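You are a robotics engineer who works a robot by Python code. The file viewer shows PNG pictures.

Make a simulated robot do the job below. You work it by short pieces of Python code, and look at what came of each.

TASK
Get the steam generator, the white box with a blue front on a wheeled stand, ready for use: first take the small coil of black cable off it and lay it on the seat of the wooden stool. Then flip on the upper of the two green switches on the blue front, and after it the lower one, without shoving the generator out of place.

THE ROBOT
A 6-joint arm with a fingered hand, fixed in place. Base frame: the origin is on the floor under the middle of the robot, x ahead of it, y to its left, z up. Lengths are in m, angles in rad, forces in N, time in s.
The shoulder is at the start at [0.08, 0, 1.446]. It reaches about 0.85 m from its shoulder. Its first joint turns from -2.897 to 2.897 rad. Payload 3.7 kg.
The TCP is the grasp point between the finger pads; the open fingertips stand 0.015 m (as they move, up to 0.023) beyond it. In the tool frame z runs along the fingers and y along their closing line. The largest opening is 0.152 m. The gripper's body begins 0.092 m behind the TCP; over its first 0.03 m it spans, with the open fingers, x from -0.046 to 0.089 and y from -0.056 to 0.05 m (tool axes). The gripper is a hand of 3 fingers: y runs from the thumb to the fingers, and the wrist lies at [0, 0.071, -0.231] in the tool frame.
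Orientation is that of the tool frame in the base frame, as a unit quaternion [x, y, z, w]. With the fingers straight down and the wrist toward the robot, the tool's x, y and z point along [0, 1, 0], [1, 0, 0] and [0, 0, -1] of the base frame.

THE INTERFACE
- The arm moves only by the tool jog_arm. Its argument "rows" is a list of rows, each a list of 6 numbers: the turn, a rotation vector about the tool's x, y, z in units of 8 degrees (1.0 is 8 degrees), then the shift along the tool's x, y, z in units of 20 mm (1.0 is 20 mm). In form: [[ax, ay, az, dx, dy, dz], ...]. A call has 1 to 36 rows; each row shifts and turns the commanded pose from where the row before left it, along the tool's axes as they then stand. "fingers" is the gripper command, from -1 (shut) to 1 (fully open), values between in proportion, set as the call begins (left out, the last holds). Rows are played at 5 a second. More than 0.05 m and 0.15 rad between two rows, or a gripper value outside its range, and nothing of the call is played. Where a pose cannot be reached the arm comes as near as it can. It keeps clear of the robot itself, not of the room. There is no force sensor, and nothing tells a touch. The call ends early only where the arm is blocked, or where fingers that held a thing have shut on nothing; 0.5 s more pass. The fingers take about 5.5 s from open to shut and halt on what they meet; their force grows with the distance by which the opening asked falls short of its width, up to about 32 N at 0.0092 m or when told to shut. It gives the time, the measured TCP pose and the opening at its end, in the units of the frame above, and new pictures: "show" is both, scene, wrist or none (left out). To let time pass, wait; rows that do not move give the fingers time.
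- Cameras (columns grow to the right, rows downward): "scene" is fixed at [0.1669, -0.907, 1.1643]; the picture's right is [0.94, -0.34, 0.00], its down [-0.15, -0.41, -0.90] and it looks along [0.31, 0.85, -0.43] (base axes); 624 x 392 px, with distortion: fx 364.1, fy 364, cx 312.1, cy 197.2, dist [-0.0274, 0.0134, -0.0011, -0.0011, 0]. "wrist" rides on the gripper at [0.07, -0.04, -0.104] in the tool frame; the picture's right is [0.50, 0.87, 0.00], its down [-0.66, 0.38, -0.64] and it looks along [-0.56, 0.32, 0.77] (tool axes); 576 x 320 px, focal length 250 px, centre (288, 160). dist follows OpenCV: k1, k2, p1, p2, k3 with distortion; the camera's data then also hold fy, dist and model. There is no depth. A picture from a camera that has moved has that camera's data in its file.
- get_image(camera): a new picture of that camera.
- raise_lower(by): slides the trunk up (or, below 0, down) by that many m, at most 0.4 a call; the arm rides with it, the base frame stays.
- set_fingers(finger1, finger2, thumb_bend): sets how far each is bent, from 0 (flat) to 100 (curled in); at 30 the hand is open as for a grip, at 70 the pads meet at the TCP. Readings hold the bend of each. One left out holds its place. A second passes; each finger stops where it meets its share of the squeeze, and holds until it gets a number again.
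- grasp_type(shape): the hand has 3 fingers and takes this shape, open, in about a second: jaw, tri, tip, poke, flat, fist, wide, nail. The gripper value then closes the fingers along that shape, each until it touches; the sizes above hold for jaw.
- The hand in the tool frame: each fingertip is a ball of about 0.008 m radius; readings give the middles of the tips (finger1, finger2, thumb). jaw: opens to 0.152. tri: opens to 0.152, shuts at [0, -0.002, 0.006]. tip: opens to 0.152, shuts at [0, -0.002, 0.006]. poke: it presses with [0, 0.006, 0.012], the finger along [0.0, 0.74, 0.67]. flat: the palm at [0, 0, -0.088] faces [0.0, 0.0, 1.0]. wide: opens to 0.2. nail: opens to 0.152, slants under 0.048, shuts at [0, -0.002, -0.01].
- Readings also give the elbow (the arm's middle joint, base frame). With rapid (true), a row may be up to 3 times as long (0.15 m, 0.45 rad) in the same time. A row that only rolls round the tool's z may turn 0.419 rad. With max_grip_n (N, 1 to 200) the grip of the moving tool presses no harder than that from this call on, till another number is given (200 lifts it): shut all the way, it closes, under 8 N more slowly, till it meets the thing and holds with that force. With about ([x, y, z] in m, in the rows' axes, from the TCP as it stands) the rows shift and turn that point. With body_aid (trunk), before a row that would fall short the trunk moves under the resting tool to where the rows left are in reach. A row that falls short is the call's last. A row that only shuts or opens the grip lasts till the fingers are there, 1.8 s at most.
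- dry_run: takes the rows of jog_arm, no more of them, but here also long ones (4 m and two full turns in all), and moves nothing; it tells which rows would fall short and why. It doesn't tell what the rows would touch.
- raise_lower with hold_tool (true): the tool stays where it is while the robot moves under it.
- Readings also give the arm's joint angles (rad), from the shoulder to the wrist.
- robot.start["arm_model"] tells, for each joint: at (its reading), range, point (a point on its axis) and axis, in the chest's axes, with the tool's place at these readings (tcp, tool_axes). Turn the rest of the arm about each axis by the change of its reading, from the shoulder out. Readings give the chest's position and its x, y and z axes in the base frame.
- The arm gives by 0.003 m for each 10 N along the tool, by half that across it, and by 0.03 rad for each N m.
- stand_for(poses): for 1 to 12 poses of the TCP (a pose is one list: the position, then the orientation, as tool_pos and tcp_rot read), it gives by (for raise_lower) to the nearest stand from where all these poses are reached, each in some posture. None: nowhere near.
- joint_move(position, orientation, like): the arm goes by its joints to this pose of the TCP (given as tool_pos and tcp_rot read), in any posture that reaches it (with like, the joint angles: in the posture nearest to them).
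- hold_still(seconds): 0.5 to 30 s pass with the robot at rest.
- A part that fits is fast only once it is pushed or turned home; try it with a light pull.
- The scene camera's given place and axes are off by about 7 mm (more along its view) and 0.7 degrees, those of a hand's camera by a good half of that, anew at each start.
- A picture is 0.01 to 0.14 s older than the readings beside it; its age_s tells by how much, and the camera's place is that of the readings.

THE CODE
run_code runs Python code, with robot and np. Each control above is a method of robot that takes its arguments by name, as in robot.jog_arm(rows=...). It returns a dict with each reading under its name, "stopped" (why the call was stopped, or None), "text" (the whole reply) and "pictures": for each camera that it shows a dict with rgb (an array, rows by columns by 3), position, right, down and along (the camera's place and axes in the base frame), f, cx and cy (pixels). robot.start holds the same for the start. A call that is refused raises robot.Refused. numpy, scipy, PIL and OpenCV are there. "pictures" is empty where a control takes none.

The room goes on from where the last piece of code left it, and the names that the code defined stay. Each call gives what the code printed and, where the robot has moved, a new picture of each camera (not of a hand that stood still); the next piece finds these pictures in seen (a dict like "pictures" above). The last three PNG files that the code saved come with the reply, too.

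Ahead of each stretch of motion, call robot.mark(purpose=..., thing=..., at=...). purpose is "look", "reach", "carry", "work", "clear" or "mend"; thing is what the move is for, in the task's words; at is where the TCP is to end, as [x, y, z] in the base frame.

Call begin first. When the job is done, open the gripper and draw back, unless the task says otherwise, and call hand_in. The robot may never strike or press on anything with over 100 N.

Request:
begin()

```text
The code runs in /workdir/runs/start0.
t: 0.0
tool_pos: [0.5341, -0.0593, 0.9222]
tcp_rot: [0.707, 0.707, 0.0, 0.0]
finger_gap: 0.1521
shape: jaw
bend: [30.0, 30.0, 30.0]
fingertips: [[0.074, 0.0417, 0.0056], [-0.0736, 0.042, 0.0052], [0.0001, -0.0844, 0.0058]]
joint angles: [0.112, 0.873, 0.0, 0.443, -0.079, -2.011, -0.119]
elbow: [0.3618, -0.0324, 1.252]
trunk travel left (down, up): [-0.806, 0.034]
chest position: [0.0005, 0.0002, 1.4454]
chest axes: [[1.0, 0.0, 0.0], [0.0, 1.0, 0.0], [0.0, 0.0, 1.0]]
at 0 s; pictures: scene, wrist
```

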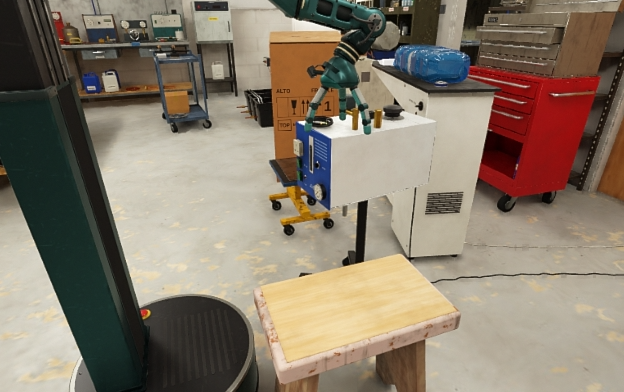

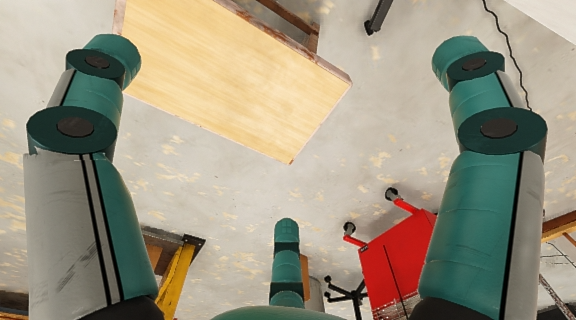

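```python
from PIL import Image
import cv2
s=robot.start
print({k:v for k,v in s.items() if k not in('pictures',)})
for k,p in s['pictures'].items():
    print(k,{a:b for a,b in p.items() if a!='rgb'})
def crop(p,box,sc,name):
    im=Image.fromarray(p['rgb'] if isinstance(p,dict) else p).crop(box)
    im=im.resize((int(im.width*sc),int(im.height*sc)),Image.BICUBIC); im.save(name)
sc0=s['pictures']['scene']; wr0=s['pictures']['wrist']
crop(sc0,(270,80,450,230),6,'a.png')
crop(sc0,(0,0,624,392),2,'b.png')
```

```text
{'stopped': None, 'text': 't: 0.0\ntool_pos: [0.5341, -0.0593, 0.9222]\ntcp_rot: [0.707, 0.707, 0.0, 0.0]\nfinger_gap: 0.1521\nshape: jaw\nbend: [30.0, 30.0, 30.0]\nfingertips: [[0.074, 0.0417, 0.0056], [-0.0736, 0.042, 0.0052], [0.0001, -0.0844, 0.0058]]\njoint angles: [0.112, 0.873, 0.0, 0.443, -0.079, -2.011, -0.119]\nelbow: [0.3618, -0.0324, 1.252]\ntrunk travel left (down, up): [-0.806, 0.034]\nchest position: [0.0005, 0.0002, 1.4454]\nchest axes: [[1.0, 0.0, 0.0], [0.0, 1.0, 0.0], [0.0, 0.0, 1.0]]', 't': 0.0, 'tool_pos': [0.5341, -0.0593, 0.9222], 'tcp_rot': [0.707, 0.707, 0.0, 0.0], 'finger_gap': 0.1521, 'shape': 'jaw', 'bend': [30.0, 30.0, 30.0], 'fingertips': [[0.074, 0.0417, 0.0056], [-0.0736, 0.042, 0.0052], [0.0001, -0.0844, 0.0058]], 'joint angles': [0.112, 0.873, 0.0, 0.443, -0.079, -2.011, -0.119], 'elbow': [0.3618, -0.0324, 1.252], 'trunk travel left (down, up)': [-0.806, 0.034], 'chest position': [0.0005, 0.0002, 1.4454], 'chest axes': [[1.0, 0.0, 0.0], [0.0, 1.0, 0.0], [0.0, 0.0, 1.0]], 'arm_model': {'at': [0.11153, 0.87232, 0.0, 0.44384, -0.07906, -2.0101, -0.11921], 'range': [[-2.86234, 2.86234], [-1.15192, 2.16421], [0.0, 0.0], [0.03491, 2.56563], [-2.86234, 2.86234], [-2.00713, 0.95993], [-3.00197, 3.00197]], 'point': [[0.0799, 0.0, 0.0983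], [0.0799, 0.0, 0.0001], [0.1579, -0.0087, -0.0658], [0.3621, -0.0315, -0.1926], [0.4339, -0.0396, -0.2476], [0.605, -0.0587, -0.2924], [0.56, -0.0587, -0.346]], 'axis': [[0.0, 0.0, -1.0], [-0.1112, -0.9938, 0.0], [0.0, 0.0, 0.0], [-0.1112, -0.9938, 0.0], [0.9618, -0.1076, -0.2519], [-0.0911, -0.9929, 0.0764], [-0.6428, 0.0, -0.7661]], 'slides': [False, False, False, False, False, False, False], 'tcp': [0.5343, -0.0587, -0.523], 'tool_axes': [[0.0, 1.0, 0.0], [1.0, 0.0, 0.0], [0.0, 0.0, -1.0]]}}
scene {'position': array([ 0.1669, -0.907 ,  1.1643]), 'right': array([ 0.9396, -0.3422,  0.    ]), 'down': array([-0.1485, -0.4079, -0.9009]), 'along': array([ 0.3083,  0.8465, -0.4341]), 'f': 364.1, 'cx': 312.1, 'cy': 197.2, 'fy': 364.0, 'dist': array([-0.0274,  0.0134, -0.0011, -0.0011,  0.    ]), 'model': 'radial', 'age_s': 0.099}
wrist {'position': array([0.4934, 0.0131, 1.0262]), 'right': array([ 8.659e-01,  5.002e-01, -2.000e-04]), 'down': array([ 0.3829, -0.6626,  0.6436]), 'along': array([ 0.3218, -0.5574, -0.7653]), 'f': 249.6, 'cx': 288.0, 'cy': 160.0, 'age_s': 0.118}
at 0 s; pictures: a.png, b.png
```

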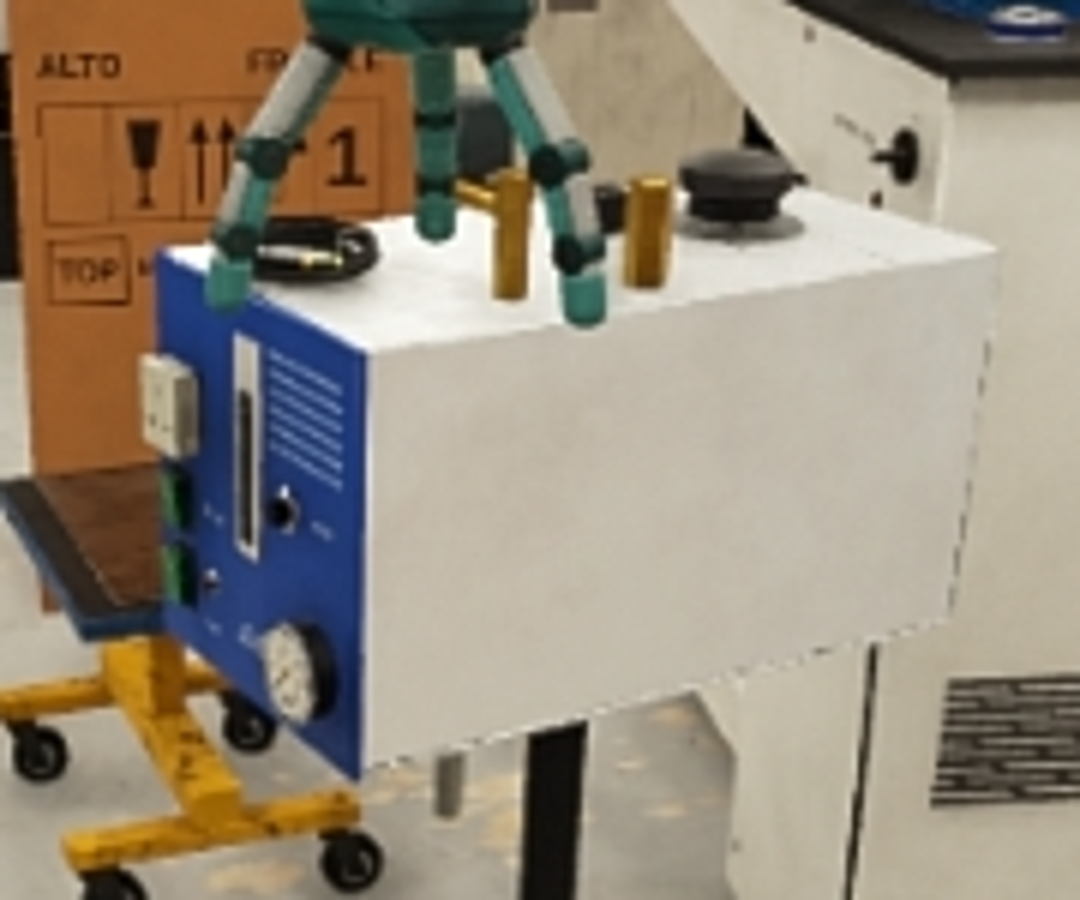

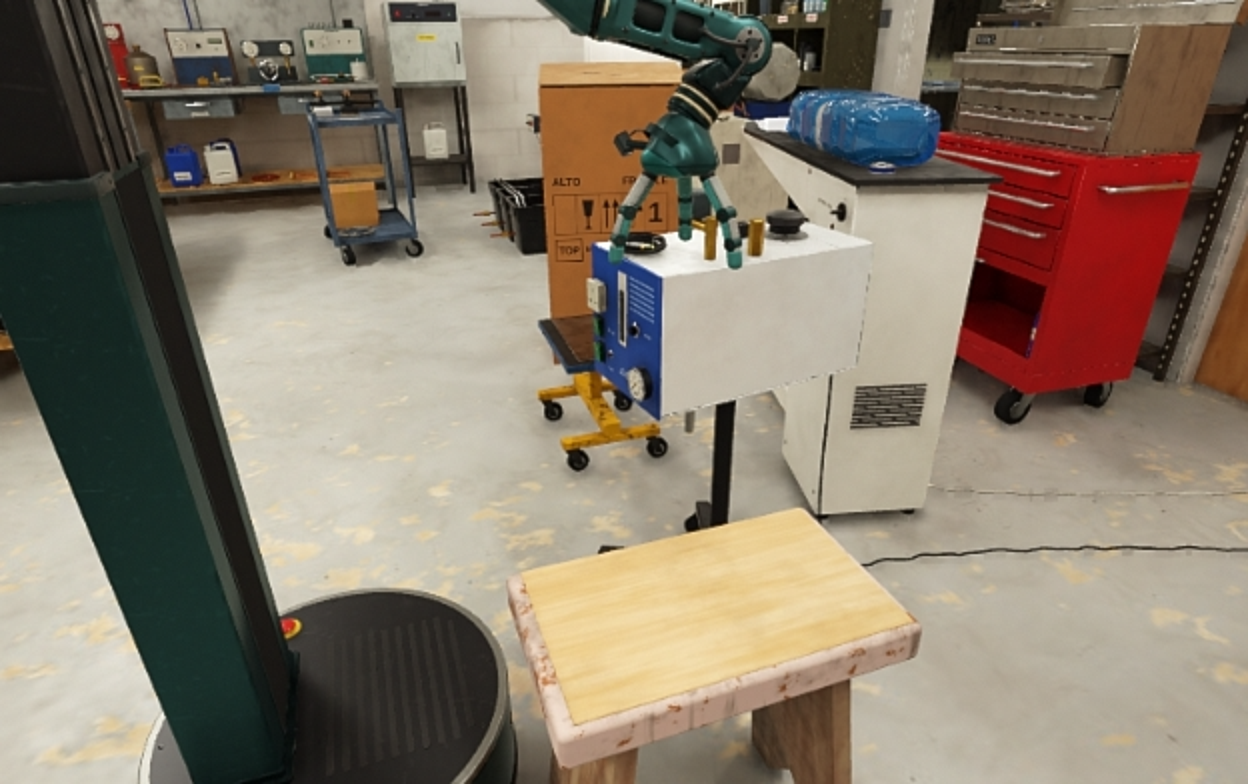

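```python
from scipy.spatial.transform import Rotation as Rot
np.set_printoptions(precision=4,suppress=True)
def ray(p,u,v):
    if 'dist' in p:
        K=np.array([[p['f'],0,p['cx']],[0,p['fy'],p['cy']],[0,0,1]])
        x,y=cv2.undistortPoints(np.array([[[u,v]]],float),K,np.array(p['dist']))[0,0]
    else:
        x=(u-p['cx'])/p['f'];y=(v-p['cy'])/p['f']
    d=np.array(p['right'])*x+np.array(p['down'])*y+np.array(p['along'])
    return np.array(p['position']),d/np.linalg.norm(d)
def proj(p,X):
    d=np.array(X)-p['position']
    c=np.array([d@p['right'],d@p['down'],d@p['along']])
    if 'dist' in p:
        K=np.array([[p['f'],0,p['cx']],[0,p['fy'],p['cy']],[0,0,1]])
        return cv2.projectPoints(c.reshape(1,1,3),np.zeros(3),np.zeros(3),K,np.array(p['dist']))[0][0,0]
    return np.array([p['cx']+p['f']*c[0]/c[2],p['cy']+p['f']*c[1]/c[2]])
def onz(p,u,v,z):
    o,d=ray(p,u,v);return o+d*(z-o[2])/d[2]
def tri(*rs):
    A=np.zeros((3,3));b=np.zeros(3)
    for o,d in rs:
        M=np.eye(3)-np.outer(d,d);A+=M;b+=M@o
    X=np.linalg.solve(A,b)
    return X,[float(np.linalg.norm(np.cross(X-o,d))) for o,d in rs]
crop(wr0,(0,0,576,320),2.5,'a.png')
crop(sc0,(240,190,480,392),5,'b.png')
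R0=Rot.from_quat(s['tcp_rot']).as_matrix()
for t in s['fingertips']:
    X=np.array(s['tool_pos'])+R0@t; print(X,proj(sc0,X),proj(wr0,X))
```

```text
[0.5758 0.0147 0.9166] [336.7635 120.5905] [452.5115  68.7142]
[ 0.5761 -0.1329  0.917 ] [361.0121 134.297 ] [286.1792 235.7336]
[ 0.4497 -0.0592  0.9164] [302.3553 131.601 ] [120.5343  70.6017]
at 0 s; pictures: a.png, b.png
```

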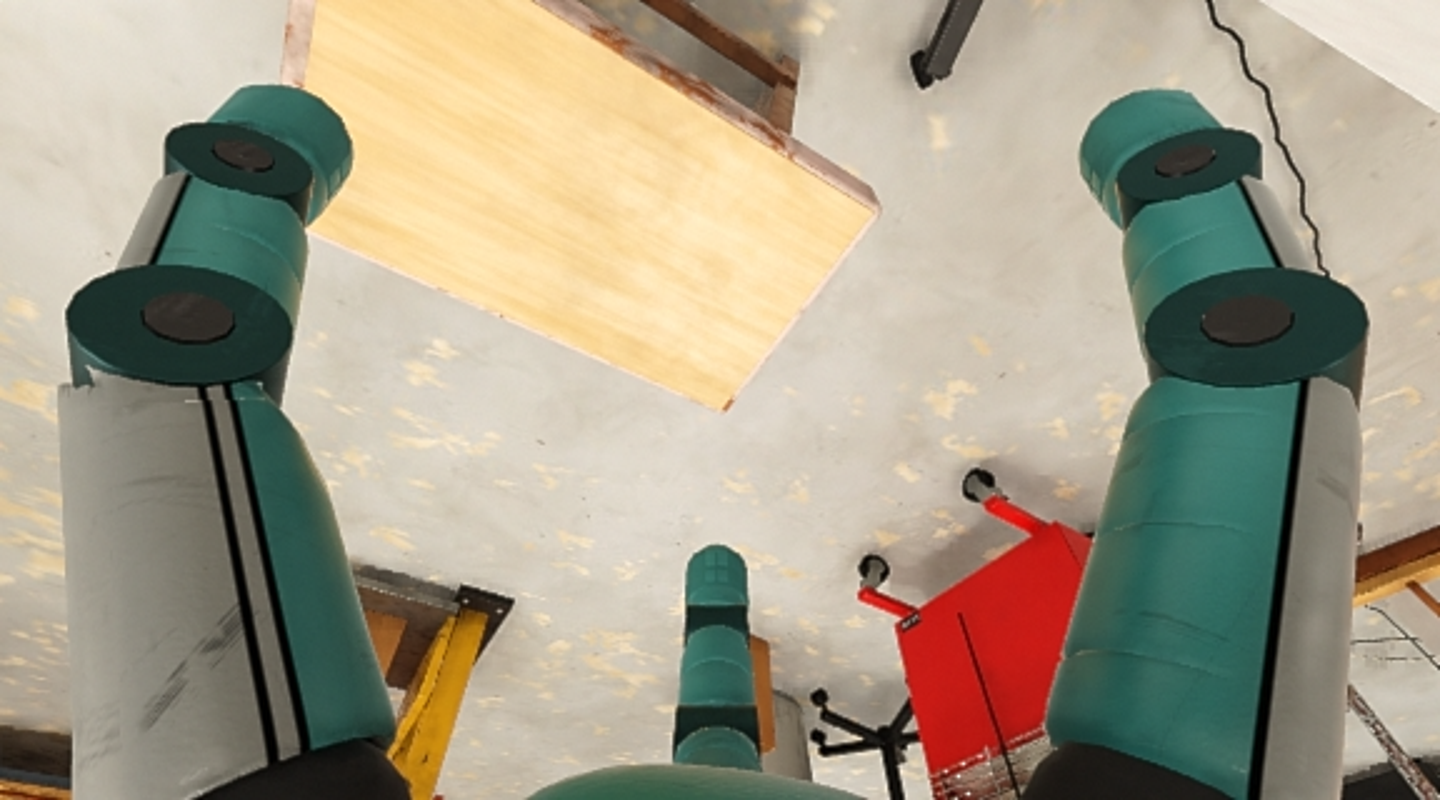

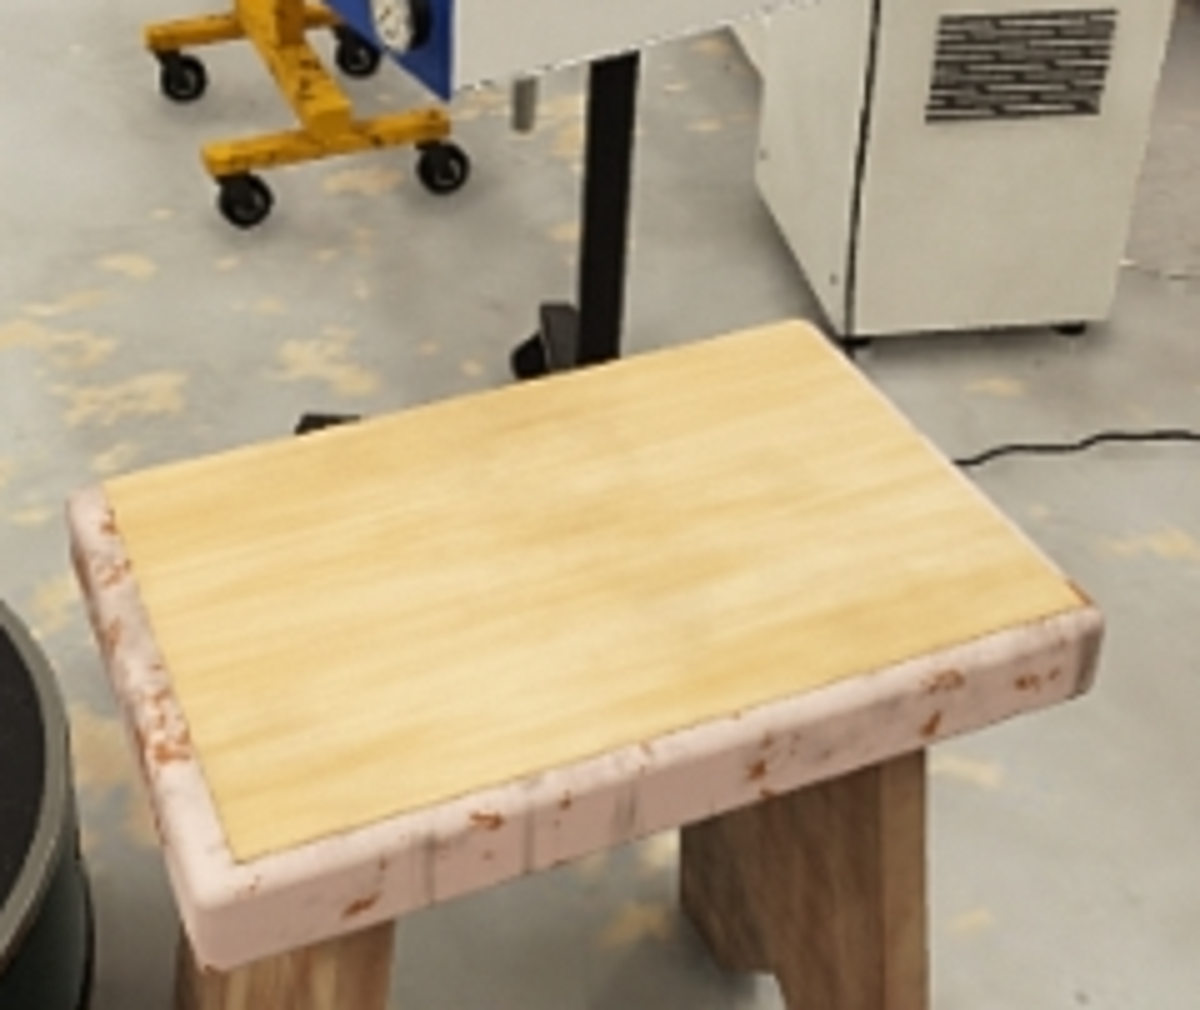

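```python
from scipy.optimize import least_squares
def adj(p,x):
    q=dict(p);R=Rot.from_rotvec(x[:3]).as_matrix()
    for k in('right','down','along'):q[k]=R@np.array(p[k])
    q['position']=np.array(p['position'])+x[3:6];return q
tips0=[np.array(s['tool_pos'])+R0@t for t in s['fingertips']]
obs=[(tips0[0],(342.0,116.0)),(tips0[1],(366.8,130.1)),(tips0[2],(307.5,127.5))]
def calib(obs):
    f=lambda x:np.concatenate([(proj(adj(sc0,x),X)-u)/0.5 for X,u in obs]+[x[:3]/0.012,x[3:]/0.007])
    r=least_squares(f,np.zeros(6));print(r.x,r.fun);return r.x
xs=calib(obs);S=adj(sc0,xs)
for a,b in [((399,253.5),(348.4,84.4)),((457.1,310.5),(290.4,163.6))]:
    print(tri(ray(S,*a),ray(wr0,*b)),tri(ray(sc0,*a),ray(wr0,*b)))
for z in(0.55,0.6):
    print([onz(S,*u,z) for u in[(260.1,286),(399,253.5),(457.1,310.5),(287,362.1)]])
c=lambda x,y:(270+x/6-.5,80+y/6-.5)
top=[c(160,250),c(368,353),c(998,250),c(805,187)]
for z in(0.8,0.85,0.88,0.9):
    print(z,[onz(S,*u,z) for u in top],'coil',onz(S,*c(310,255),z+0.01))
print(onz(wr0,369,28,0.02),onz(S,346,262,0.02),onz(S,302,275,0.06))
```

```text
[-0.0079  0.0076  0.0092 -0.003   0.0034 -0.0017] [ 0.0471  0.5515 -0.3277 -0.2352  0.1936 -0.2384 -0.6613  0.6342  0.763
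 -0.4264  0.4788 -0.2486]
(array([ 0.7217, -0.1157,  0.5063]), [0.003270463920044119, 0.00327046392004411]) (array([ 0.728 , -0.1172,  0.515 ]), [0.012909876330506456, 0.012909876330506278])
(array([ 0.7291, -0.3775,  0.5039]), [0.003563187796885285, 0.0035631877968851674]) (array([ 0.7353, -0.3787,  0.5094]), [0.011889596793911604, 0.011889596793911616])
[array([ 0.2799, -0.1709,  0.55  ]), array([ 0.6884, -0.1673,  0.55  ]), array([ 0.6937, -0.4137,  0.55  ]), array([ 0.2811, -0.4153,  0.55  ])]
[array([ 0.2704, -0.2307,  0.6   ]), array([ 0.6456, -0.2274,  0.6   ]), array([ 0.6505, -0.4537,  0.6   ]), array([ 0.2715, -0.4552,  0.6   ])]
0.8 [array([0.572 , 0.4403, 0.8   ]), array([0.6139, 0.1853, 0.8   ]), array([1.0831, 0.2532, 0.8   ]), array([1.0622, 0.4499, 0.8   ])] coil [0.6452 0.3587 0.81  ]
0.85 [array([0.5157, 0.255 , 0.85  ]), array([0.5519, 0.0351, 0.85  ]), array([0.9564, 0.0936, 0.85  ]), array([0.9383, 0.2633, 0.85  ])] coil [0.5769 0.1797 0.86  ]
0.88 [array([0.4819, 0.1437, 0.88  ]), array([ 0.5146, -0.055 ,  0.88  ]), array([ 0.8803, -0.0021,  0.88  ]), array([0.864 , 0.1513, 0.88  ])] coil [0.536  0.0723 0.89  ]
0.9 [array([0.4594, 0.0696, 0.9   ]), array([ 0.4898, -0.1151,  0.9   ]), array([ 0.8296, -0.0659,  0.9   ]), array([0.8144, 0.0766, 0.9   ])] coil [0.5087 0.0007 0.91  ]
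[ 0.8577 -0.0275  0.02  ] [0.842  0.4982 0.02  ] [0.5782 0.4262 0.06  ]
at 0 s; pictures: none, as the robot has not moved
```

```python
o,d1=ray(wr0,503.5,0);_,d2=ray(wr0,575.5,45.5);n=np.cross(d1,d2)
for u in[c(362,778),c(948,620)]:
    o2,d=ray(S,*u);t=((o-o2)@n)/(d@n);print(o2+t*d)
for z in(0.81,0.82,0.83,0.84):
    print(z,[onz(S,*u,z) for u in top],'coil',onz(S,*c(310,255),z+0.01))
ims=[robot.get_image(camera='scene')['pictures']['scene']['rgb'].astype(float) for i in range(6)]
av=np.mean(ims,0).astype(np.uint8)
crop(av,(285,105,345,195),12,'a.png')
```

```text
[0.5781 0.0957 0.5834]
[1.0051 0.151  0.5919]
0.81 [array([0.5607, 0.4032, 0.81  ]), array([0.6015, 0.1552, 0.81  ]), array([1.0578, 0.2213, 0.81  ]), array([1.0374, 0.4126, 0.81  ])] coil [0.6315 0.3229 0.82  ]
0.82 [array([0.5495, 0.3662, 0.82  ]), array([0.5891, 0.1252, 0.82  ]), array([1.0324, 0.1894, 0.82  ]), array([1.0126, 0.3753, 0.82  ])] coil [0.6179 0.2871 0.83  ]
0.83 [array([0.5382, 0.3291, 0.83  ]), array([0.5767, 0.0952, 0.83  ]), array([1.0071, 0.1575, 0.83  ]), array([0.9879, 0.3379, 0.83  ])] coil [0.6042 0.2513 0.84  ]
0.84 [array([0.527, 0.292, 0.84 ]), array([0.5643, 0.0651, 0.84  ]), array([0.9817, 0.1255, 0.84  ]), array([0.9631, 0.3006, 0.84  ])] coil [0.5906 0.2155 0.85  ]
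at 0 s; pictures: a.png
```

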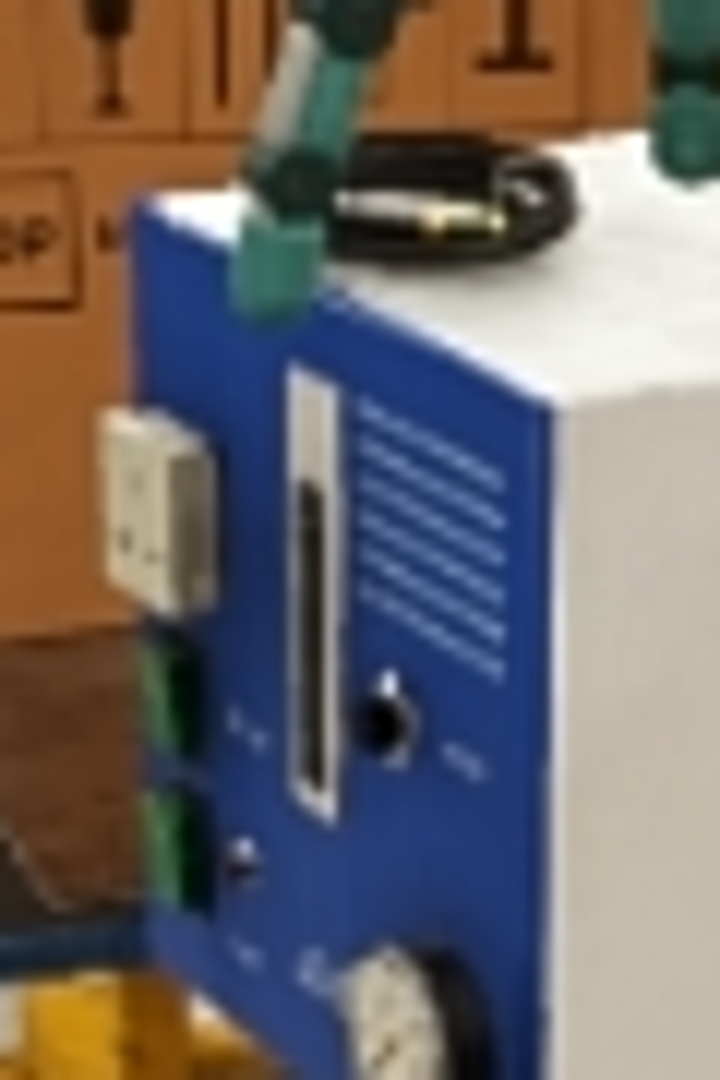

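```python
am=s['arm_model'];Q0=np.array(am['at']);RNG=np.array(am['range'])
def fk(q,chest=1.4454,pts=False):
    R=np.eye(3);t=np.zeros(3);P=[]
    for i in range(7):
        a=np.array(am['axis'][i]);p=np.array(am['point'][i])
        P.append(R@p+t+[0,0,chest])
        if np.linalg.norm(a)<.5: continue
        Ri=Rot.from_rotvec(a/np.linalg.norm(a)*(q[i]-Q0[i])).as_matrix()
        t=t+R@(p-Ri@p);R=R@Ri
    X=R@am['tcp']+t+[0,0,chest];M=R@np.array(am['tool_axes']).T
    return (X,M,P) if pts else (X,M)
IDX=[0,1,3,4,5,6]
def ik(X,M,q0,chest=1.4454):
    def f(x):
        q=np.zeros(7);q[IDX]=x;a,b=fk(q,chest)
        return np.r_[a-X,0.3*Rot.from_matrix(b@M.T).as_rotvec()]
    lo,hi=RNG[IDX,0]-.005,RNG[IDX,1]+.005
    r=least_squares(f,np.clip(np.array(q0)[IDX],lo+1e-4,hi-1e-4),bounds=(lo,hi))
    q=np.zeros(7);q[IDX]=r.x;return q,np.linalg.norm(r.fun)
RD=np.array([[0,1,0],[1,0,0],[0,0,-1.]])
def down(yaw):return Rot.from_euler('z',yaw,degrees=True).as_matrix()@RD
quat=lambda M:Rot.from_matrix(M).as_quat().tolist()
print('brass',onz(S,*c(510,296),.83),onz(S,*c(647,283),.83),'cap',onz(S,*c(735,228),.83))
A=onz(S,*top[1],.83);yaw=np.radians(8.5);nrm=np.array([np.cos(yaw),np.sin(yaw),0])
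def onpl(p,u,v,A,n):
    o,d=ray(p,u,v);return o+d*((A-o)@n)/(d@n)
c2=lambda x,y:(285+x/12-.5,105+y/12-.5)
for u in[(165,695),(170,850),(140,510)]:print(onpl(S,*c2(*u),A-nrm*.01,nrm))
for yw in range(-150,151,30):
    print('yaw',yw)
    for X,ch in[([.604,.25,.95],1.4454),([.604,.25,.845],1.4454),([.51,-.25,.52],1.15),([.51,-.25,.52],1.3)]:
        q,e=ik(np.array(X),down(yw),Q0,ch);print('  ',X,ch,q.round(2),round(e,4))
```

```text
brass [0.6905 0.1663 0.83  ] [0.7748 0.164  0.83  ] cap [0.887  0.2573 0.83  ]
[0.5352 0.3053 0.6817]
[0.5353 0.3043 0.6303]
[0.533  0.3199 0.7369]
yaw -150
   [0.604, 0.25, 0.95] 1.4454 [-0.43  0.71  0.    0.89  0.09 -0.9   3.01] 0.0036
   [0.604, 0.25, 0.845] 1.4454 [-0.43  0.83  0.    0.24  0.17 -0.35  2.92] 0.0208
   [0.51, -0.25, 0.52] 1.15 [ 0.66  0.76  0.    0.24  0.87 -0.89  1.43] 0.006
   [0.51, -0.25, 0.52] 1.3 [ 0.63  0.57  0.    0.24  1.07 -0.67  1.15] 0.1045
yaw -120
   [0.604, 0.25, 0.95] 1.4454 [-0.37  0.78  0.    0.76  0.5  -1.01  2.31] 0.0
   [0.604, 0.25, 0.845] 1.4454 [-0.37  0.84  0.    0.24  0.77 -0.59  1.92] 0.0303
   [0.51, -0.25, 0.52] 1.15 [ 0.66  0.79  0.    0.24  0.74 -1.19  1.08] 0.0293
   [0.51, -0.25, 0.52] 1.3 [ 0.64  0.6   0.    0.24  0.83 -0.94  0.9 ] 0.1217
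yaw -90
   [0.604, 0.25, 0.95] 1.4454 [-0.33  1.02  0.    0.24  0.74 -1.11  1.61] 0.0056
   [0.604, 0.25, 0.845] 1.4454 [-0.34  0.86  0.    0.24  0.83 -0.93  1.45] 0.0503
   [0.51, -0.25, 0.52] 1.15 [ 0.64  0.81  0.    0.24  0.54 -1.43  0.75] 0.0505
   [0.51, -0.25, 0.52] 1.3 [ 0.62  0.63  0.    0.24  0.58 -1.15  0.62] 0.1381
yaw -60
   [0.604, 0.25, 0.95] 1.4454 [-0.33  1.04  0.    0.24  0.69 -1.41  1.21] 0.032
   [0.604, 0.25, 0.845] 1.4454 [-0.33  0.89  0.    0.24  0.71 -1.22  1.09] 0.074
   [0.51, -0.25, 0.52] 1.15 [ 0.59  0.83  0.    0.24  0.29 -1.58  0.38] 0.065
   [0.51, -0.25, 0.52] 1.3 [ 0.58  0.65  0.    0.24  0.3  -1.28  0.32] 0.1497
yaw -30
   [0.604, 0.25, 0.95] 1.4454 [-0.35  1.06  0.    0.24  0.52 -1.65  0.82] 0.0555
   [0.604, 0.25, 0.845] 1.4454 [-0.36  0.91  0.    0.24  0.52 -1.45  0.73] 0.0952
   [0.51, -0.25, 0.52] 1.15 [ 0.53  0.84  0.    0.24 -0.   -1.63 -0.  ] 0.0702
   [0.51, -0.25, 0.52] 1.3 [ 0.53  0.65  0.    0.24 -0.   -1.33 -0.  ] 0.1538
yaw 0
   [0.604, 0.25, 0.95] 1.4454 [-0.4   1.07  0.    0.24  0.26 -1.81  0.39] 0.0709
   [0.604, 0.25, 0.845] 1.4454 [-0.4   0.92  0.    0.24  0.25 -1.6   0.35] 0.1092
   [0.51, -0.25, 0.52] 1.15 [ 0.47  0.83  0.    0.24 -0.29 -1.58 -0.39] 0.0649
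   [0.51, -0.25, 0.52] 1.3 [ 0.47  0.65  0.    0.24 -0.3  -1.28 -0.32] 0.1496
yaw 30
   [0.604, 0.25, 0.95] 1.4454 [-0.45  1.07  0.    0.24 -0.05 -1.85 -0.07] 0.0751
   [0.604, 0.25, 0.845] 1.4454 [-0.45  0.93  0.    0.24 -0.05 -1.64 -0.06] 0.1131
   [0.51, -0.25, 0.52] 1.15 [ 0.42  0.81  0.    0.24 -0.55 -1.43 -0.75] 0.0503
   [0.51, -0.25, 0.52] 1.3 [ 0.43  0.63  0.    0.24 -0.58 -1.15 -0.63] 0.1379
yaw 60
   [0.604, 0.25, 0.95] 1.4454 [-0.51  1.07  0.    0.24 -0.35 -1.77 -0.53] 0.0673
   [0.604, 0.25, 0.845] 1.4454 [-0.5   0.92  0.    0.24 -0.34 -1.56 -0.47] 0.106
   [0.51, -0.25, 0.52] 1.15 [ 0.39  0.79  0.    0.24 -0.74 -1.19 -1.09] 0.029
   [0.51, -0.25, 0.52] 1.3 [ 0.41  0.6   0.    0.24 -0.83 -0.94 -0.9 ] 0.1215
yaw 90
   [0.604, 0.25, 0.95] 1.4454 [-0.55  1.05  0.    0.24 -0.58 -1.58 -0.94] 0.0491
   [0.604, 0.25, 0.845] 1.4454 [-0.54  0.9   0.    0.24 -0.58 -1.39 -0.84] 0.0894
   [0.51, -0.25, 0.52] 1.15 [ 0.4   0.76  0.    0.24 -0.87 -0.89 -1.43] 0.0058
   [0.51, -0.25, 0.52] 1.3 [ 0.42  0.57  0.    0.24 -1.07 -0.66 -1.15] 0.1043
yaw 120
   [0.604, 0.25, 0.95] 1.4454 [-0.56  1.03  0.    0.24 -0.72 -1.32 -1.32] 0.0242
   [0.604, 0.25, 0.845] 1.4454 [-0.56  0.88  0.    0.24 -0.76 -1.14 -1.19] 0.0669
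   [0.51, -0.25, 0.52] 1.15 [ 0.45  0.54  0.    0.68 -0.6  -0.7  -2.18] 0.0
   [0.51, -0.25, 0.52] 1.3 [ 0.46  0.55  0.    0.24 -1.29 -0.35 -1.39] 0.0909
yaw 150
   [0.604, 0.25, 0.95] 1.4454 [-0.55  0.94  0.    0.41 -0.69 -1.09 -1.82] 0.0
   [0.604, 0.25, 0.845] 1.4454 [-0.54  0.85  0.    0.24 -0.84 -0.83 -1.57] 0.0436
   [0.51, -0.25, 0.52] 1.15 [ 0.49  0.49  0.    0.76 -0.12 -0.55 -3.01] 0.0146
   [0.51, -0.25, 0.52] 1.3 [ 0.52  0.54  0.    0.23 -0.27 -0.01 -2.87] 0.0859
at 0 s; pictures: none, as the robot has not moved
```

```python
def front(roll,tilt=0,n=None):
    n=nrm if n is None else n
    y=np.array([0,0,1.]);M=np.c_[np.cross(y,n),y,n]
    return M@Rot.from_euler('z',roll,degrees=True).as_matrix()@Rot.from_euler('x',tilt,degrees=True).as_matrix()
def ikall(X,M,ch):
    out=[]
    for q5 in(-2,-.7,.7,2):
        for q6 in(-1,.5):
            for q7 in(-2,0,2):
                q,e=ik(np.array(X),M,[-.5,.3,0,1,q5,q6,q7],ch)
                if e<1e-3 and not any(np.abs(q-o).max()<.05 for o in out):out.append(q)
    return out
for tilt in(15,):
  for roll in range(-180,180,45):
    for ch in(1.0,1.14):
        print(tilt,roll,ch,front(roll,tilt)[:,1].round(2),[q.round(2).tolist() for q in ikall([.51,.30,.66],front(roll,tilt),ch)])
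```

```text
15 -180 1.0 [ 0.26  0.04 -0.97] [[-0.87, 0.31, 0.0, 0.77, -2.75, -1.58, -0.62]]
15 -180 1.14 [ 0.26  0.04 -0.97] []
15 -135 1.0 [ 0.16  0.71 -0.68] [[-1.03, 0.54, 0.0, 0.54, -2.1, -1.93, -0.15]]
15 -135 1.14 [ 0.16  0.71 -0.68] []
15 -90 1.0 [0.11 0.99 0.  ] [[-1.09, 0.48, 0.0, 1.01, -1.55, -1.9, 0.08]]
15 -90 1.14 [0.11 0.99 0.  ] []
15 -45 1.0 [0.16 0.71 0.68] [[-1.03, 0.38, 0.0, 1.53, -1.0, -1.85, 0.3]]
15 -45 1.14 [0.16 0.71 0.68] [[-1.03, 0.42, 0.0, 0.93, -0.95, -1.52, 0.76]]
15 0 1.0 [0.26 0.04 0.97] [[-0.87, 0.24, 0.0, 1.9, -0.39, -1.65, 0.59]]
15 0 1.14 [0.26 0.04 0.97] [[-0.87, 0.16, 0.0, 1.46, -0.42, -1.17, 0.8]]
15 45 1.0 [ 0.36 -0.64  0.68] [[-0.64, 0.05, 0.0, 2.0, 0.27, -1.13, 0.76]]
15 45 1.14 [ 0.36 -0.64  0.68] [[-0.64, 0.02, 0.0, 1.5, -2.72, 0.63, -2.61], [-0.64, 0.02, 0.0, 1.5, 0.42, -0.63, 0.53]]
15 90 1.0 [ 0.4  -0.92  0.  ] [[-0.53, -0.04, 0.0, 1.75, -1.78, 0.6, -2.89], [-0.53, -0.04, 0.0, 1.75, 1.36, -0.6, 0.25]]
15 90 1.14 [ 0.4  -0.92  0.  ] [[-0.53, 0.08, 0.0, 1.05, -1.0, 0.71, 2.44], [-0.53, 0.08, 0.0, 1.05, 2.14, -0.71, -0.71]]
15 135 1.0 [ 0.36 -0.64 -0.68] [[-0.64, 0.05, 0.0, 1.29, -0.31, 0.88, 2.47], [-0.64, 0.05, 0.0, 1.29, 2.83, -0.89, -0.67]]
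15 135 1.14 [ 0.36 -0.64 -0.68] []
at 0 s; pictures: none, as the robot has not moved
```

```python
cur=s
def pose(r):return np.array(r['tool_pos']),Rot.from_quat(r['tcp_rot']).as_matrix()
def torows(p0,M0,path):
    rows=[]
    for p,M in path:
        rows.append(np.r_[Rot.from_matrix(M0.T@M).as_rotvec()/np.radians(8),M0.T@(p-p0)/.02].tolist());p0,M0=p,M
    return rows
def prof(n,a=.25):
    t=(np.arange(n)+.5)/n;v=np.minimum(1,np.minimum(t,1-t)/a);return np.cumsum(v)/v.sum()
def bez(P,u):
    P=[np.array(p,float) for p in P]
    while len(P)>1:P=[a+(b-a)*u for a,b in zip(P,P[1:])]
    return P[0]
def slerp(A,B,u):return A@Rot.from_rotvec(Rot.from_matrix(A.T@B).as_rotvec()*u).as_matrix()
def check(path,r,show=True):
    q=r['joint angles'];ch=r['chest position'][2]
    for p,M in path:
        q,e=ik(p,M,q,ch)
        if show:print(p.round(3),q.round(2),round(e,4))
def lim(rows):
    a=np.array(rows);return np.linalg.norm(a[:,:3],axis=1).max()*np.radians(8),np.linalg.norm(a[:,3:],axis=1).max()*.02
p0,M0=pose(cur)
path=[(bez([p0,[.53,.0,.965],[.56,.17,.98],[.602,.25,.945]],u),slerp(M0,down(-120),u)) for u in prof(19,.2)]
rows=torows(p0,M0,path);print(lim(rows));check(path,cur)
print(robot.dry_run(rows=rows)['text'])
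```

```text
(np.float64(0.13769379565906834), np.float64(0.024338697273266142))
[ 0.534 -0.058  0.923] [ 0.11  0.87  0.    0.44 -0.07 -2.01 -0.1 ] 0.0006
[ 0.534 -0.053  0.927] [ 0.11  0.89  0.    0.42 -0.03 -2.01 -0.04] 0.0026
[ 0.534 -0.044  0.932] [ 0.1   0.9   0.    0.4   0.04 -2.01  0.06] 0.0057
[ 0.534 -0.029  0.938] [ 0.09  0.91  0.    0.4   0.14 -2.01  0.21] 0.0097
[ 0.536 -0.011  0.945] [ 0.08  0.91  0.    0.42  0.25 -2.01  0.38] 0.0135
[0.538 0.009 0.95 ] [ 0.05  0.88  0.    0.5   0.35 -2.01  0.56] 0.0161
[0.541 0.03  0.955] [ 0.03  0.83  0.    0.63  0.46 -2.01  0.76] 0.0158
[0.544 0.053 0.959] [-0.    0.75  0.    0.82  0.56 -2.01  0.98] 0.0095
[0.548 0.076 0.962] [-0.03  0.69  0.    0.97  0.64 -1.99  1.18] 0.0
[0.553 0.099 0.964] [-0.07  0.68  0.    0.99  0.68 -1.89  1.34] 0.0
[0.559 0.123 0.964] [-0.11  0.67  0.    1.01  0.7  -1.79  1.49] 0.0
[0.565 0.147 0.964] [-0.15  0.67  0.    1.02  0.7  -1.68  1.63] 0.0
[0.571 0.17  0.963] [-0.2   0.67  0.    1.01  0.69 -1.55  1.76] 0.0
[0.578 0.191 0.96 ] [-0.24  0.68  0.    0.98  0.66 -1.43  1.89] 0.0
[0.585 0.212 0.957] [-0.29  0.7   0.    0.93  0.62 -1.3   2.02] 0.0
[0.592 0.23  0.952] [-0.32  0.72  0.    0.87  0.57 -1.17  2.14] 0.0
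[0.598 0.241 0.948] [-0.35  0.75  0.    0.81  0.53 -1.08  2.23] 0.0
[0.601 0.248 0.946] [-0.36  0.76  0.    0.76  0.51 -1.02  2.28] 0.0
[0.602 0.25  0.945] [-0.37  0.77  0.    0.75  0.5  -1.    2.3 ] 0.0
would fall short: row 3, 4, 5, 6, 7, 8, 9, 10, 11, 12, 13, 14, 15, 16, 17, 18 (row 3: joint 5 at its end (1 is at the shoulder); short by 0.011 m and 0.087 rad; another posture of the arm reaches the last pose; with body_aid the robot looks for a place from which the rows are in reach)
fingertips at the last pose, as now bent (base frame): [[0.644, 0.178, 0.94], [0.518, 0.251, 0.94], [0.644, 0.323, 0.94]]
at 0 s; pictures: scene, wrist
```

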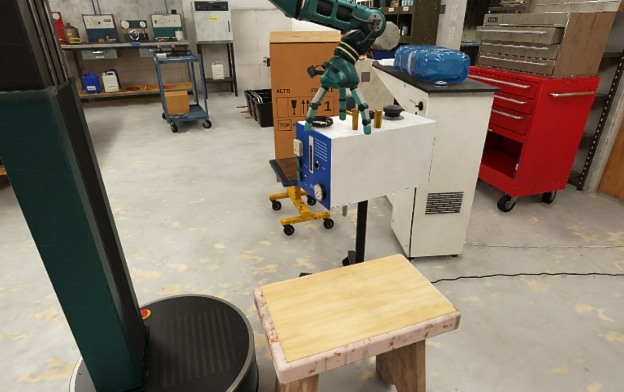

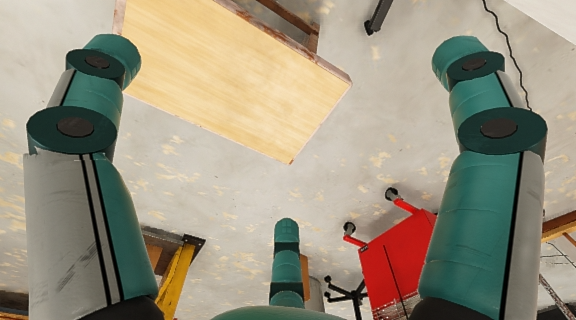

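```python
def jpath(r,p1,M1,n,a=.2,lift=0,q1=None,start=None):
    ch=r['chest position'][2];p0,M0=start or pose(r)
    qa,_=ik(p0,M0,r['joint angles'],ch);qb,e=ik(np.array(p1),M1,qa if q1 is None else q1,ch);print('end',qb.round(2),e)
    out=[]
    for u in prof(n,a):
        X,M=fk(qa+(qb-qa)*u,ch);out.append((X+np.array([0,0,lift*np.sin(np.pi*u)]),M))
    return out
path=jpath(cur,[.602,.25,.945],down(-120),19,q1=[-.37,.77,0,.75,.5,-1,2.3],lift=.02)
rows=torows(p0,M0,path);print(lim(rows));check(path,cur)
for p,M in path:print([ (p+M@t).round(3).tolist() for t in s['fingertips']],M[:,2].round(2))
print(robot.dry_run(rows=rows)['text'])
```

```text
end [-0.37  0.77  0.    0.75  0.5  -1.    2.3 ] 5.601735567929072e-08
(np.float64(0.16273670762718234), np.float64(0.031882190199363926))
[ 0.537 -0.058  0.922] [ 0.11  0.87  0.    0.46 -0.08 -2.01 -0.1 ] 0.0
[ 0.545 -0.056  0.922] [ 0.1   0.86  0.    0.48 -0.06 -2.   -0.04] 0.0
[ 0.558 -0.051  0.923] [ 0.08  0.84  0.    0.53 -0.04 -1.97  0.07] 0.0
[ 0.575 -0.043  0.926] [ 0.05  0.83  0.    0.58  0.   -1.93  0.21] 0.0
[ 0.59  -0.032  0.93 ] [ 0.01  0.82  0.    0.62  0.04 -1.89  0.38] 0.0
[ 0.604 -0.021  0.934] [-0.02  0.81  0.    0.66  0.08 -1.83  0.54] 0.0
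[ 0.614 -0.007  0.938] [-0.05  0.8   0.    0.69  0.12 -1.78  0.71] 0.0
[0.622 0.008 0.942] [-0.08  0.8   0.    0.71  0.15 -1.71  0.87] 0.0
[0.627 0.025 0.945] [-0.11  0.79  0.    0.73  0.19 -1.65  1.03] 0.0
[0.63  0.045 0.947] [-0.14  0.79  0.    0.75  0.23 -1.58  1.2 ] 0.0
[0.63  0.066 0.947] [-0.18  0.78  0.    0.75  0.26 -1.5   1.36] 0.0
[0.629 0.09  0.947] [-0.21  0.78  0.    0.76  0.3  -1.43  1.52] 0.0
[0.626 0.117 0.946] [-0.24  0.78  0.    0.76  0.34 -1.34  1.67] 0.0
[0.621 0.146 0.944] [-0.27  0.78  0.    0.76  0.37 -1.26  1.83] 0.0
[0.616 0.177 0.943] [-0.3   0.77  0.    0.76  0.41 -1.18  1.99] 0.0
[0.61  0.208 0.943] [-0.33  0.77  0.    0.75  0.45 -1.1   2.13] 0.0
[0.606 0.231 0.944] [-0.35  0.77  0.    0.75  0.48 -1.04  2.22] 0.0
[0.603 0.245 0.945] [-0.37  0.77  0.    0.75  0.49 -1.01  2.28] 0.0
[0.602 0.25  0.945] [-0.37  0.77  0.    0.75  0.5  -1.    2.3 ] 0.0
[[0.58, 0.015, 0.916], [0.578, -0.133, 0.918], [0.453, -0.057, 0.915]] [ 0.01 -0.01 -1.  ]
[[0.591, 0.016, 0.916], [0.583, -0.131, 0.922], [0.461, -0.052, 0.913]] [ 0.04 -0.04 -1.  ]
[[0.609, 0.017, 0.917], [0.591, -0.129, 0.928], [0.475, -0.041, 0.909]] [ 0.09 -0.08 -0.99]
[[0.632, 0.02, 0.92], [0.599, -0.123, 0.936], [0.494, -0.026, 0.905]] [ 0.15 -0.14 -0.98]
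[[0.656, 0.022, 0.926], [0.604, -0.115, 0.945], [0.514, -0.007, 0.902]] [ 0.2  -0.2  -0.96]
[[0.675, 0.025, 0.934], [0.606, -0.104, 0.952], [0.534, 0.013, 0.901]] [ 0.24 -0.26 -0.94]
[[0.691, 0.029, 0.943], [0.604, -0.089, 0.957], [0.551, 0.035, 0.9]] [ 0.27 -0.3  -0.92]
[[0.703, 0.033, 0.951], [0.6, -0.072, 0.96], [0.568, 0.058, 0.901]] [ 0.27 -0.34 -0.9 ]
[[0.71, 0.039, 0.958], [0.593, -0.051, 0.96], [0.583, 0.083, 0.902]] [ 0.27 -0.36 -0.89]
[[0.713, 0.046, 0.964], [0.585, -0.026, 0.958], [0.596, 0.109, 0.903]] [ 0.25 -0.38 -0.89]
[[0.712, 0.055, 0.967], [0.575, 0.002, 0.954], [0.607, 0.136, 0.906]] [ 0.23 -0.38 -0.9 ]
[[0.708, 0.066, 0.967], [0.565, 0.035, 0.949], [0.617, 0.165, 0.909]] [ 0.2  -0.36 -0.91]
[[0.7, 0.08, 0.965], [0.555, 0.071, 0.944], [0.626, 0.195, 0.912]] [ 0.16 -0.32 -0.93]
[[0.69, 0.098, 0.96], [0.544, 0.11, 0.939], [0.633, 0.225, 0.917]] [ 0.12 -0.27 -0.95]
[[0.677, 0.119, 0.954], [0.535, 0.153, 0.936], [0.638, 0.256, 0.923]] [ 0.08 -0.2  -0.98]
[[0.664, 0.142, 0.948], [0.527, 0.195, 0.936], [0.641, 0.285, 0.929]] [ 0.04 -0.12 -0.99]
[[0.654, 0.161, 0.943], [0.521, 0.226, 0.937], [0.643, 0.306, 0.934]] [ 0.02 -0.06 -1.  ]
[[0.647, 0.173, 0.94], [0.518, 0.244, 0.939], [0.644, 0.319, 0.938]] [ 0.   -0.01 -1.  ]
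[[0.645, 0.177, 0.939], [0.517, 0.25, 0.94], [0.644, 0.323, 0.939]] [ 0. -0. -1.]
every row is in reach
fingertips at the last pose, as now bent (base frame): [[0.645, 0.177, 0.94], [0.518, 0.251, 0.94], [0.644, 0.323, 0.94]]
at 0 s; pictures: scene, wrist
```

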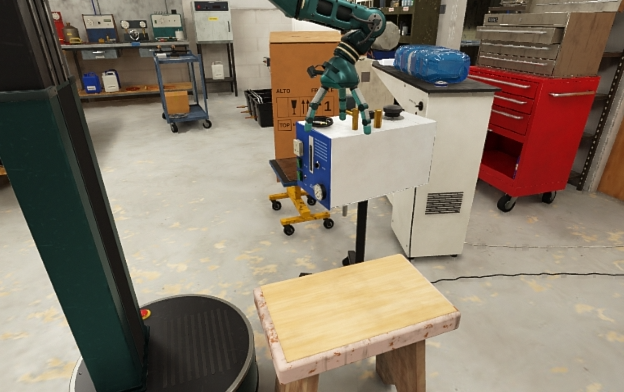

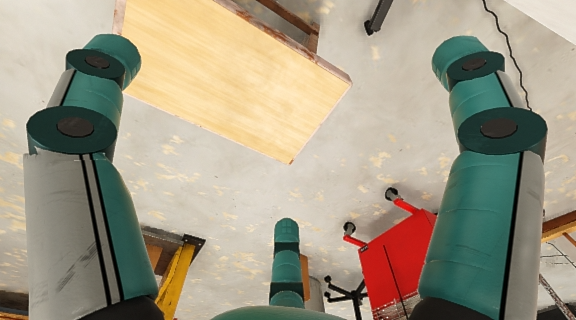

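```python
N=20
jp=jpath(cur,[.602,.25,.945],down(-120),N,q1=[-.37,.77,0,.75,.5,-1,2.3])
path=[(bez([p0,[.56,.0,.95],[.575,.17,.97],[.602,.25,.945]],u),slerp(slerp(M0,down(-120),u),j[1],.6)) for u,j in zip(prof(N,.2),jp)]
rows=torows(p0,M0,path);print(lim(rows))
d=robot.dry_run(rows=rows)['text'];print(d)
if d.startswith('every row') and lim(rows)[0]<.15:
    robot.mark(purpose='reach',thing='small coil of black cable',at=[.602,.25,.945])
    cur=robot.jog_arm(rows=rows,fingers=0.7,show='both');print(cur['text']);r1=cur;cmd=path[-1]
    crop(cur['pictures']['wrist'],(0,0,576,320),2.5,'a.png')
    crop(cur['pictures']['scene'],(270,60,450,210),6,'b.png')
```

```text
end [-0.37  0.77  0.    0.75  0.5  -1.    2.3 ] 5.601735567929072e-08
(np.float64(0.14099015056326591), np.float64(0.022936235333667235))
would fall short: row 2, 3, 4, 5, 6, 7, 8, 9, 10, 11, 12, 13, 14, 15, 16, 17, 19 (row 2: joint 5 at its end (1 is at the shoulder); short by 0.005 m and 0.035 rad; another posture of the arm reaches the last pose; with body_aid the robot looks for a place from which the rows are in reach)
fingertips at the last pose, as now bent (base frame): [[0.644, 0.178, 0.94], [0.518, 0.251, 0.94], [0.644, 0.323, 0.939]]
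at 0 s; pictures: scene, wrist
```

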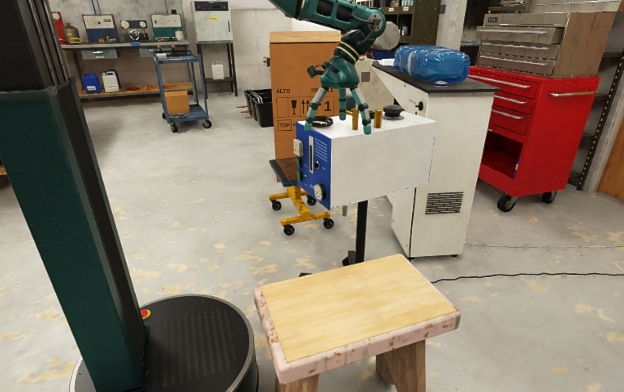

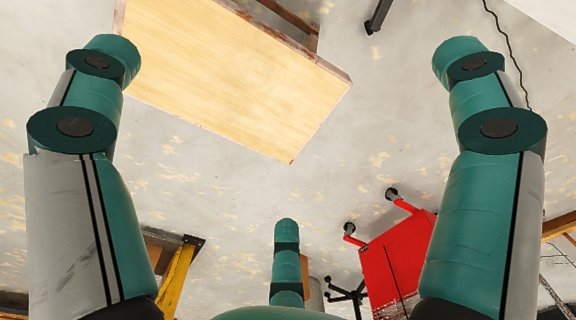

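```python
N=22
jp=jpath(cur,[.602,.25,.945],down(-120),N,q1=[-.37,.77,0,.75,.5,-1,2.3],lift=.03)
us=prof(N,.2)
path=[(j[0]+np.array([-.03,.015,.005])*np.sin(np.pi*u)**2,j[1]) for u,j in zip(us,jp)]
rows=torows(p0,M0,path);print(lim(rows));check(path,cur)
print(min((p+M@t)[2] for p,M in path for t in s['fingertips']))
print(robot.dry_run(rows=rows)['text'])
```

```text
end [-0.37  0.77  0.    0.75  0.5  -1.    2.3 ] 5.601735567929072e-08
(np.float64(0.1417825874957917), np.float64(0.02646793431364263))
[ 0.536 -0.059  0.922] [ 0.11  0.87  0.    0.46 -0.08 -2.01 -0.11] 0.0
[ 0.542 -0.057  0.923] [ 0.1   0.86  0.    0.49 -0.07 -2.01 -0.06] 0.0
[ 0.551 -0.053  0.925] [ 0.08  0.83  0.    0.55 -0.05 -2.01  0.02] 0.0
[ 0.562 -0.046  0.928] [ 0.06  0.8   0.    0.63 -0.02 -2.01  0.13] 0.0
[ 0.573 -0.036  0.933] [ 0.03  0.77  0.    0.74  0.02 -2.    0.28] 0.0
[ 0.581 -0.024  0.939] [-0.    0.73  0.    0.83  0.05 -1.99  0.43] 0.0
[ 0.587 -0.011  0.945] [-0.04  0.71  0.    0.91  0.09 -1.97  0.58] 0.0
[0.591 0.003 0.95 ] [-0.07  0.68  0.    0.97  0.13 -1.94  0.74] 0.0
[0.594 0.018 0.955] [-0.1   0.67  0.    1.02  0.16 -1.9   0.89] 0.0
[0.596 0.033 0.959] [-0.14  0.66  0.    1.05  0.19 -1.85  1.04] 0.0
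[0.599 0.05  0.961] [-0.17  0.65  0.    1.06  0.22 -1.79  1.19] 0.0
[0.601 0.067 0.962] [-0.19  0.66  0.    1.06  0.24 -1.72  1.33] 0.0
[0.604 0.085 0.961] [-0.22  0.67  0.    1.03  0.27 -1.63  1.47] 0.0
[0.606 0.104 0.959] [-0.24  0.68  0.    1.    0.3  -1.54  1.6 ] 0.0
[0.609 0.124 0.956] [-0.26  0.7   0.    0.96  0.32 -1.45  1.73] 0.0
[0.61  0.146 0.953] [-0.28  0.72  0.    0.9   0.35 -1.35  1.85] 0.0
[0.611 0.17  0.949] [-0.3   0.74  0.    0.85  0.39 -1.25  1.97] 0.0
[0.61  0.196 0.947] [-0.32  0.76  0.    0.8   0.43 -1.16  2.09] 0.0
[0.607 0.219 0.945] [-0.34  0.77  0.    0.77  0.46 -1.09  2.18] 0.0
[0.605 0.236 0.945] [-0.36  0.77  0.    0.76  0.48 -1.04  2.25] 0.0
[0.603 0.246 0.945] [-0.37  0.77  0.    0.75  0.5  -1.01  2.29] 0.0
[0.602 0.25  0.945] [-0.37  0.77  0.    0.75  0.5  -1.    2.3 ] 0.0
0.9098513778758238
every row is in reach
fingertips at the last pose, as now bent (base frame): [[0.644, 0.177, 0.94], [0.518, 0.251, 0.939], [0.644, 0.323, 0.939]]
at 0 s; pictures: scene, wrist
```

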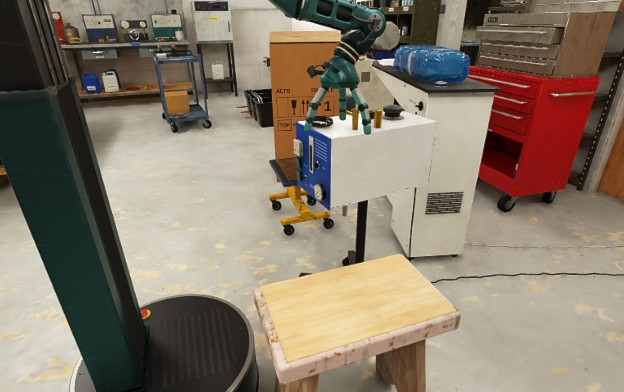

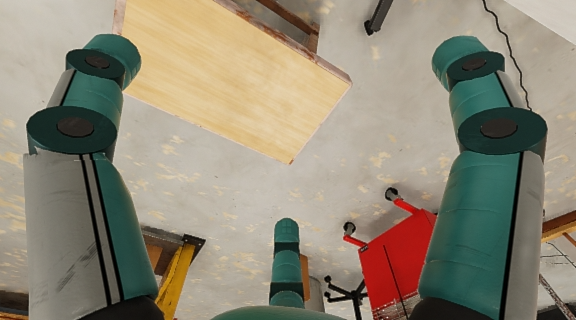

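```python
robot.mark(purpose='reach',thing='small coil of black cable',at=[.602,.25,.945])
cur=robot.jog_arm(rows=rows,fingers=0.7,show='both');print(cur['text']);r1=cur;cmd=path[-1]
crop(cur['pictures']['wrist'],(0,0,576,320),2.5,'a.png')
crop(cur['pictures']['scene'],(270,60,450,210),6,'b.png')
```

```text
t: 4.9
tool_pos: [0.6008, 0.2495, 0.9465]
tcp_rot: [0.966, -0.26, -0.001, -0.001]
finger_gap: 0.1254
shape: jaw
bend: [36.0, 36.0, 38.0]
fingertips: [[0.0632, 0.0358, 0.0055], [-0.0628, 0.0367, 0.0059], [-0.0002, -0.0733, 0.006]]
joint angles: [-0.37, 0.763, 0.0, 0.766, 0.496, -1.009, 2.313]
elbow: [0.3253, 0.0929, 1.2215]
joints allow a turn about the tool's z of: [0.349, -0.349]
trunk travel left (down, up): [-0.806, 0.034]
chest position: [0.0005, 0.0004, 1.4454]
chest axes: [[1.0, 0.0, -0.0001], [0.0, 1.0, -0.0001], [0.0001, 0.0001, 1.0]]
at 5 s; pictures: scene, wrist, a.png, b.png
```

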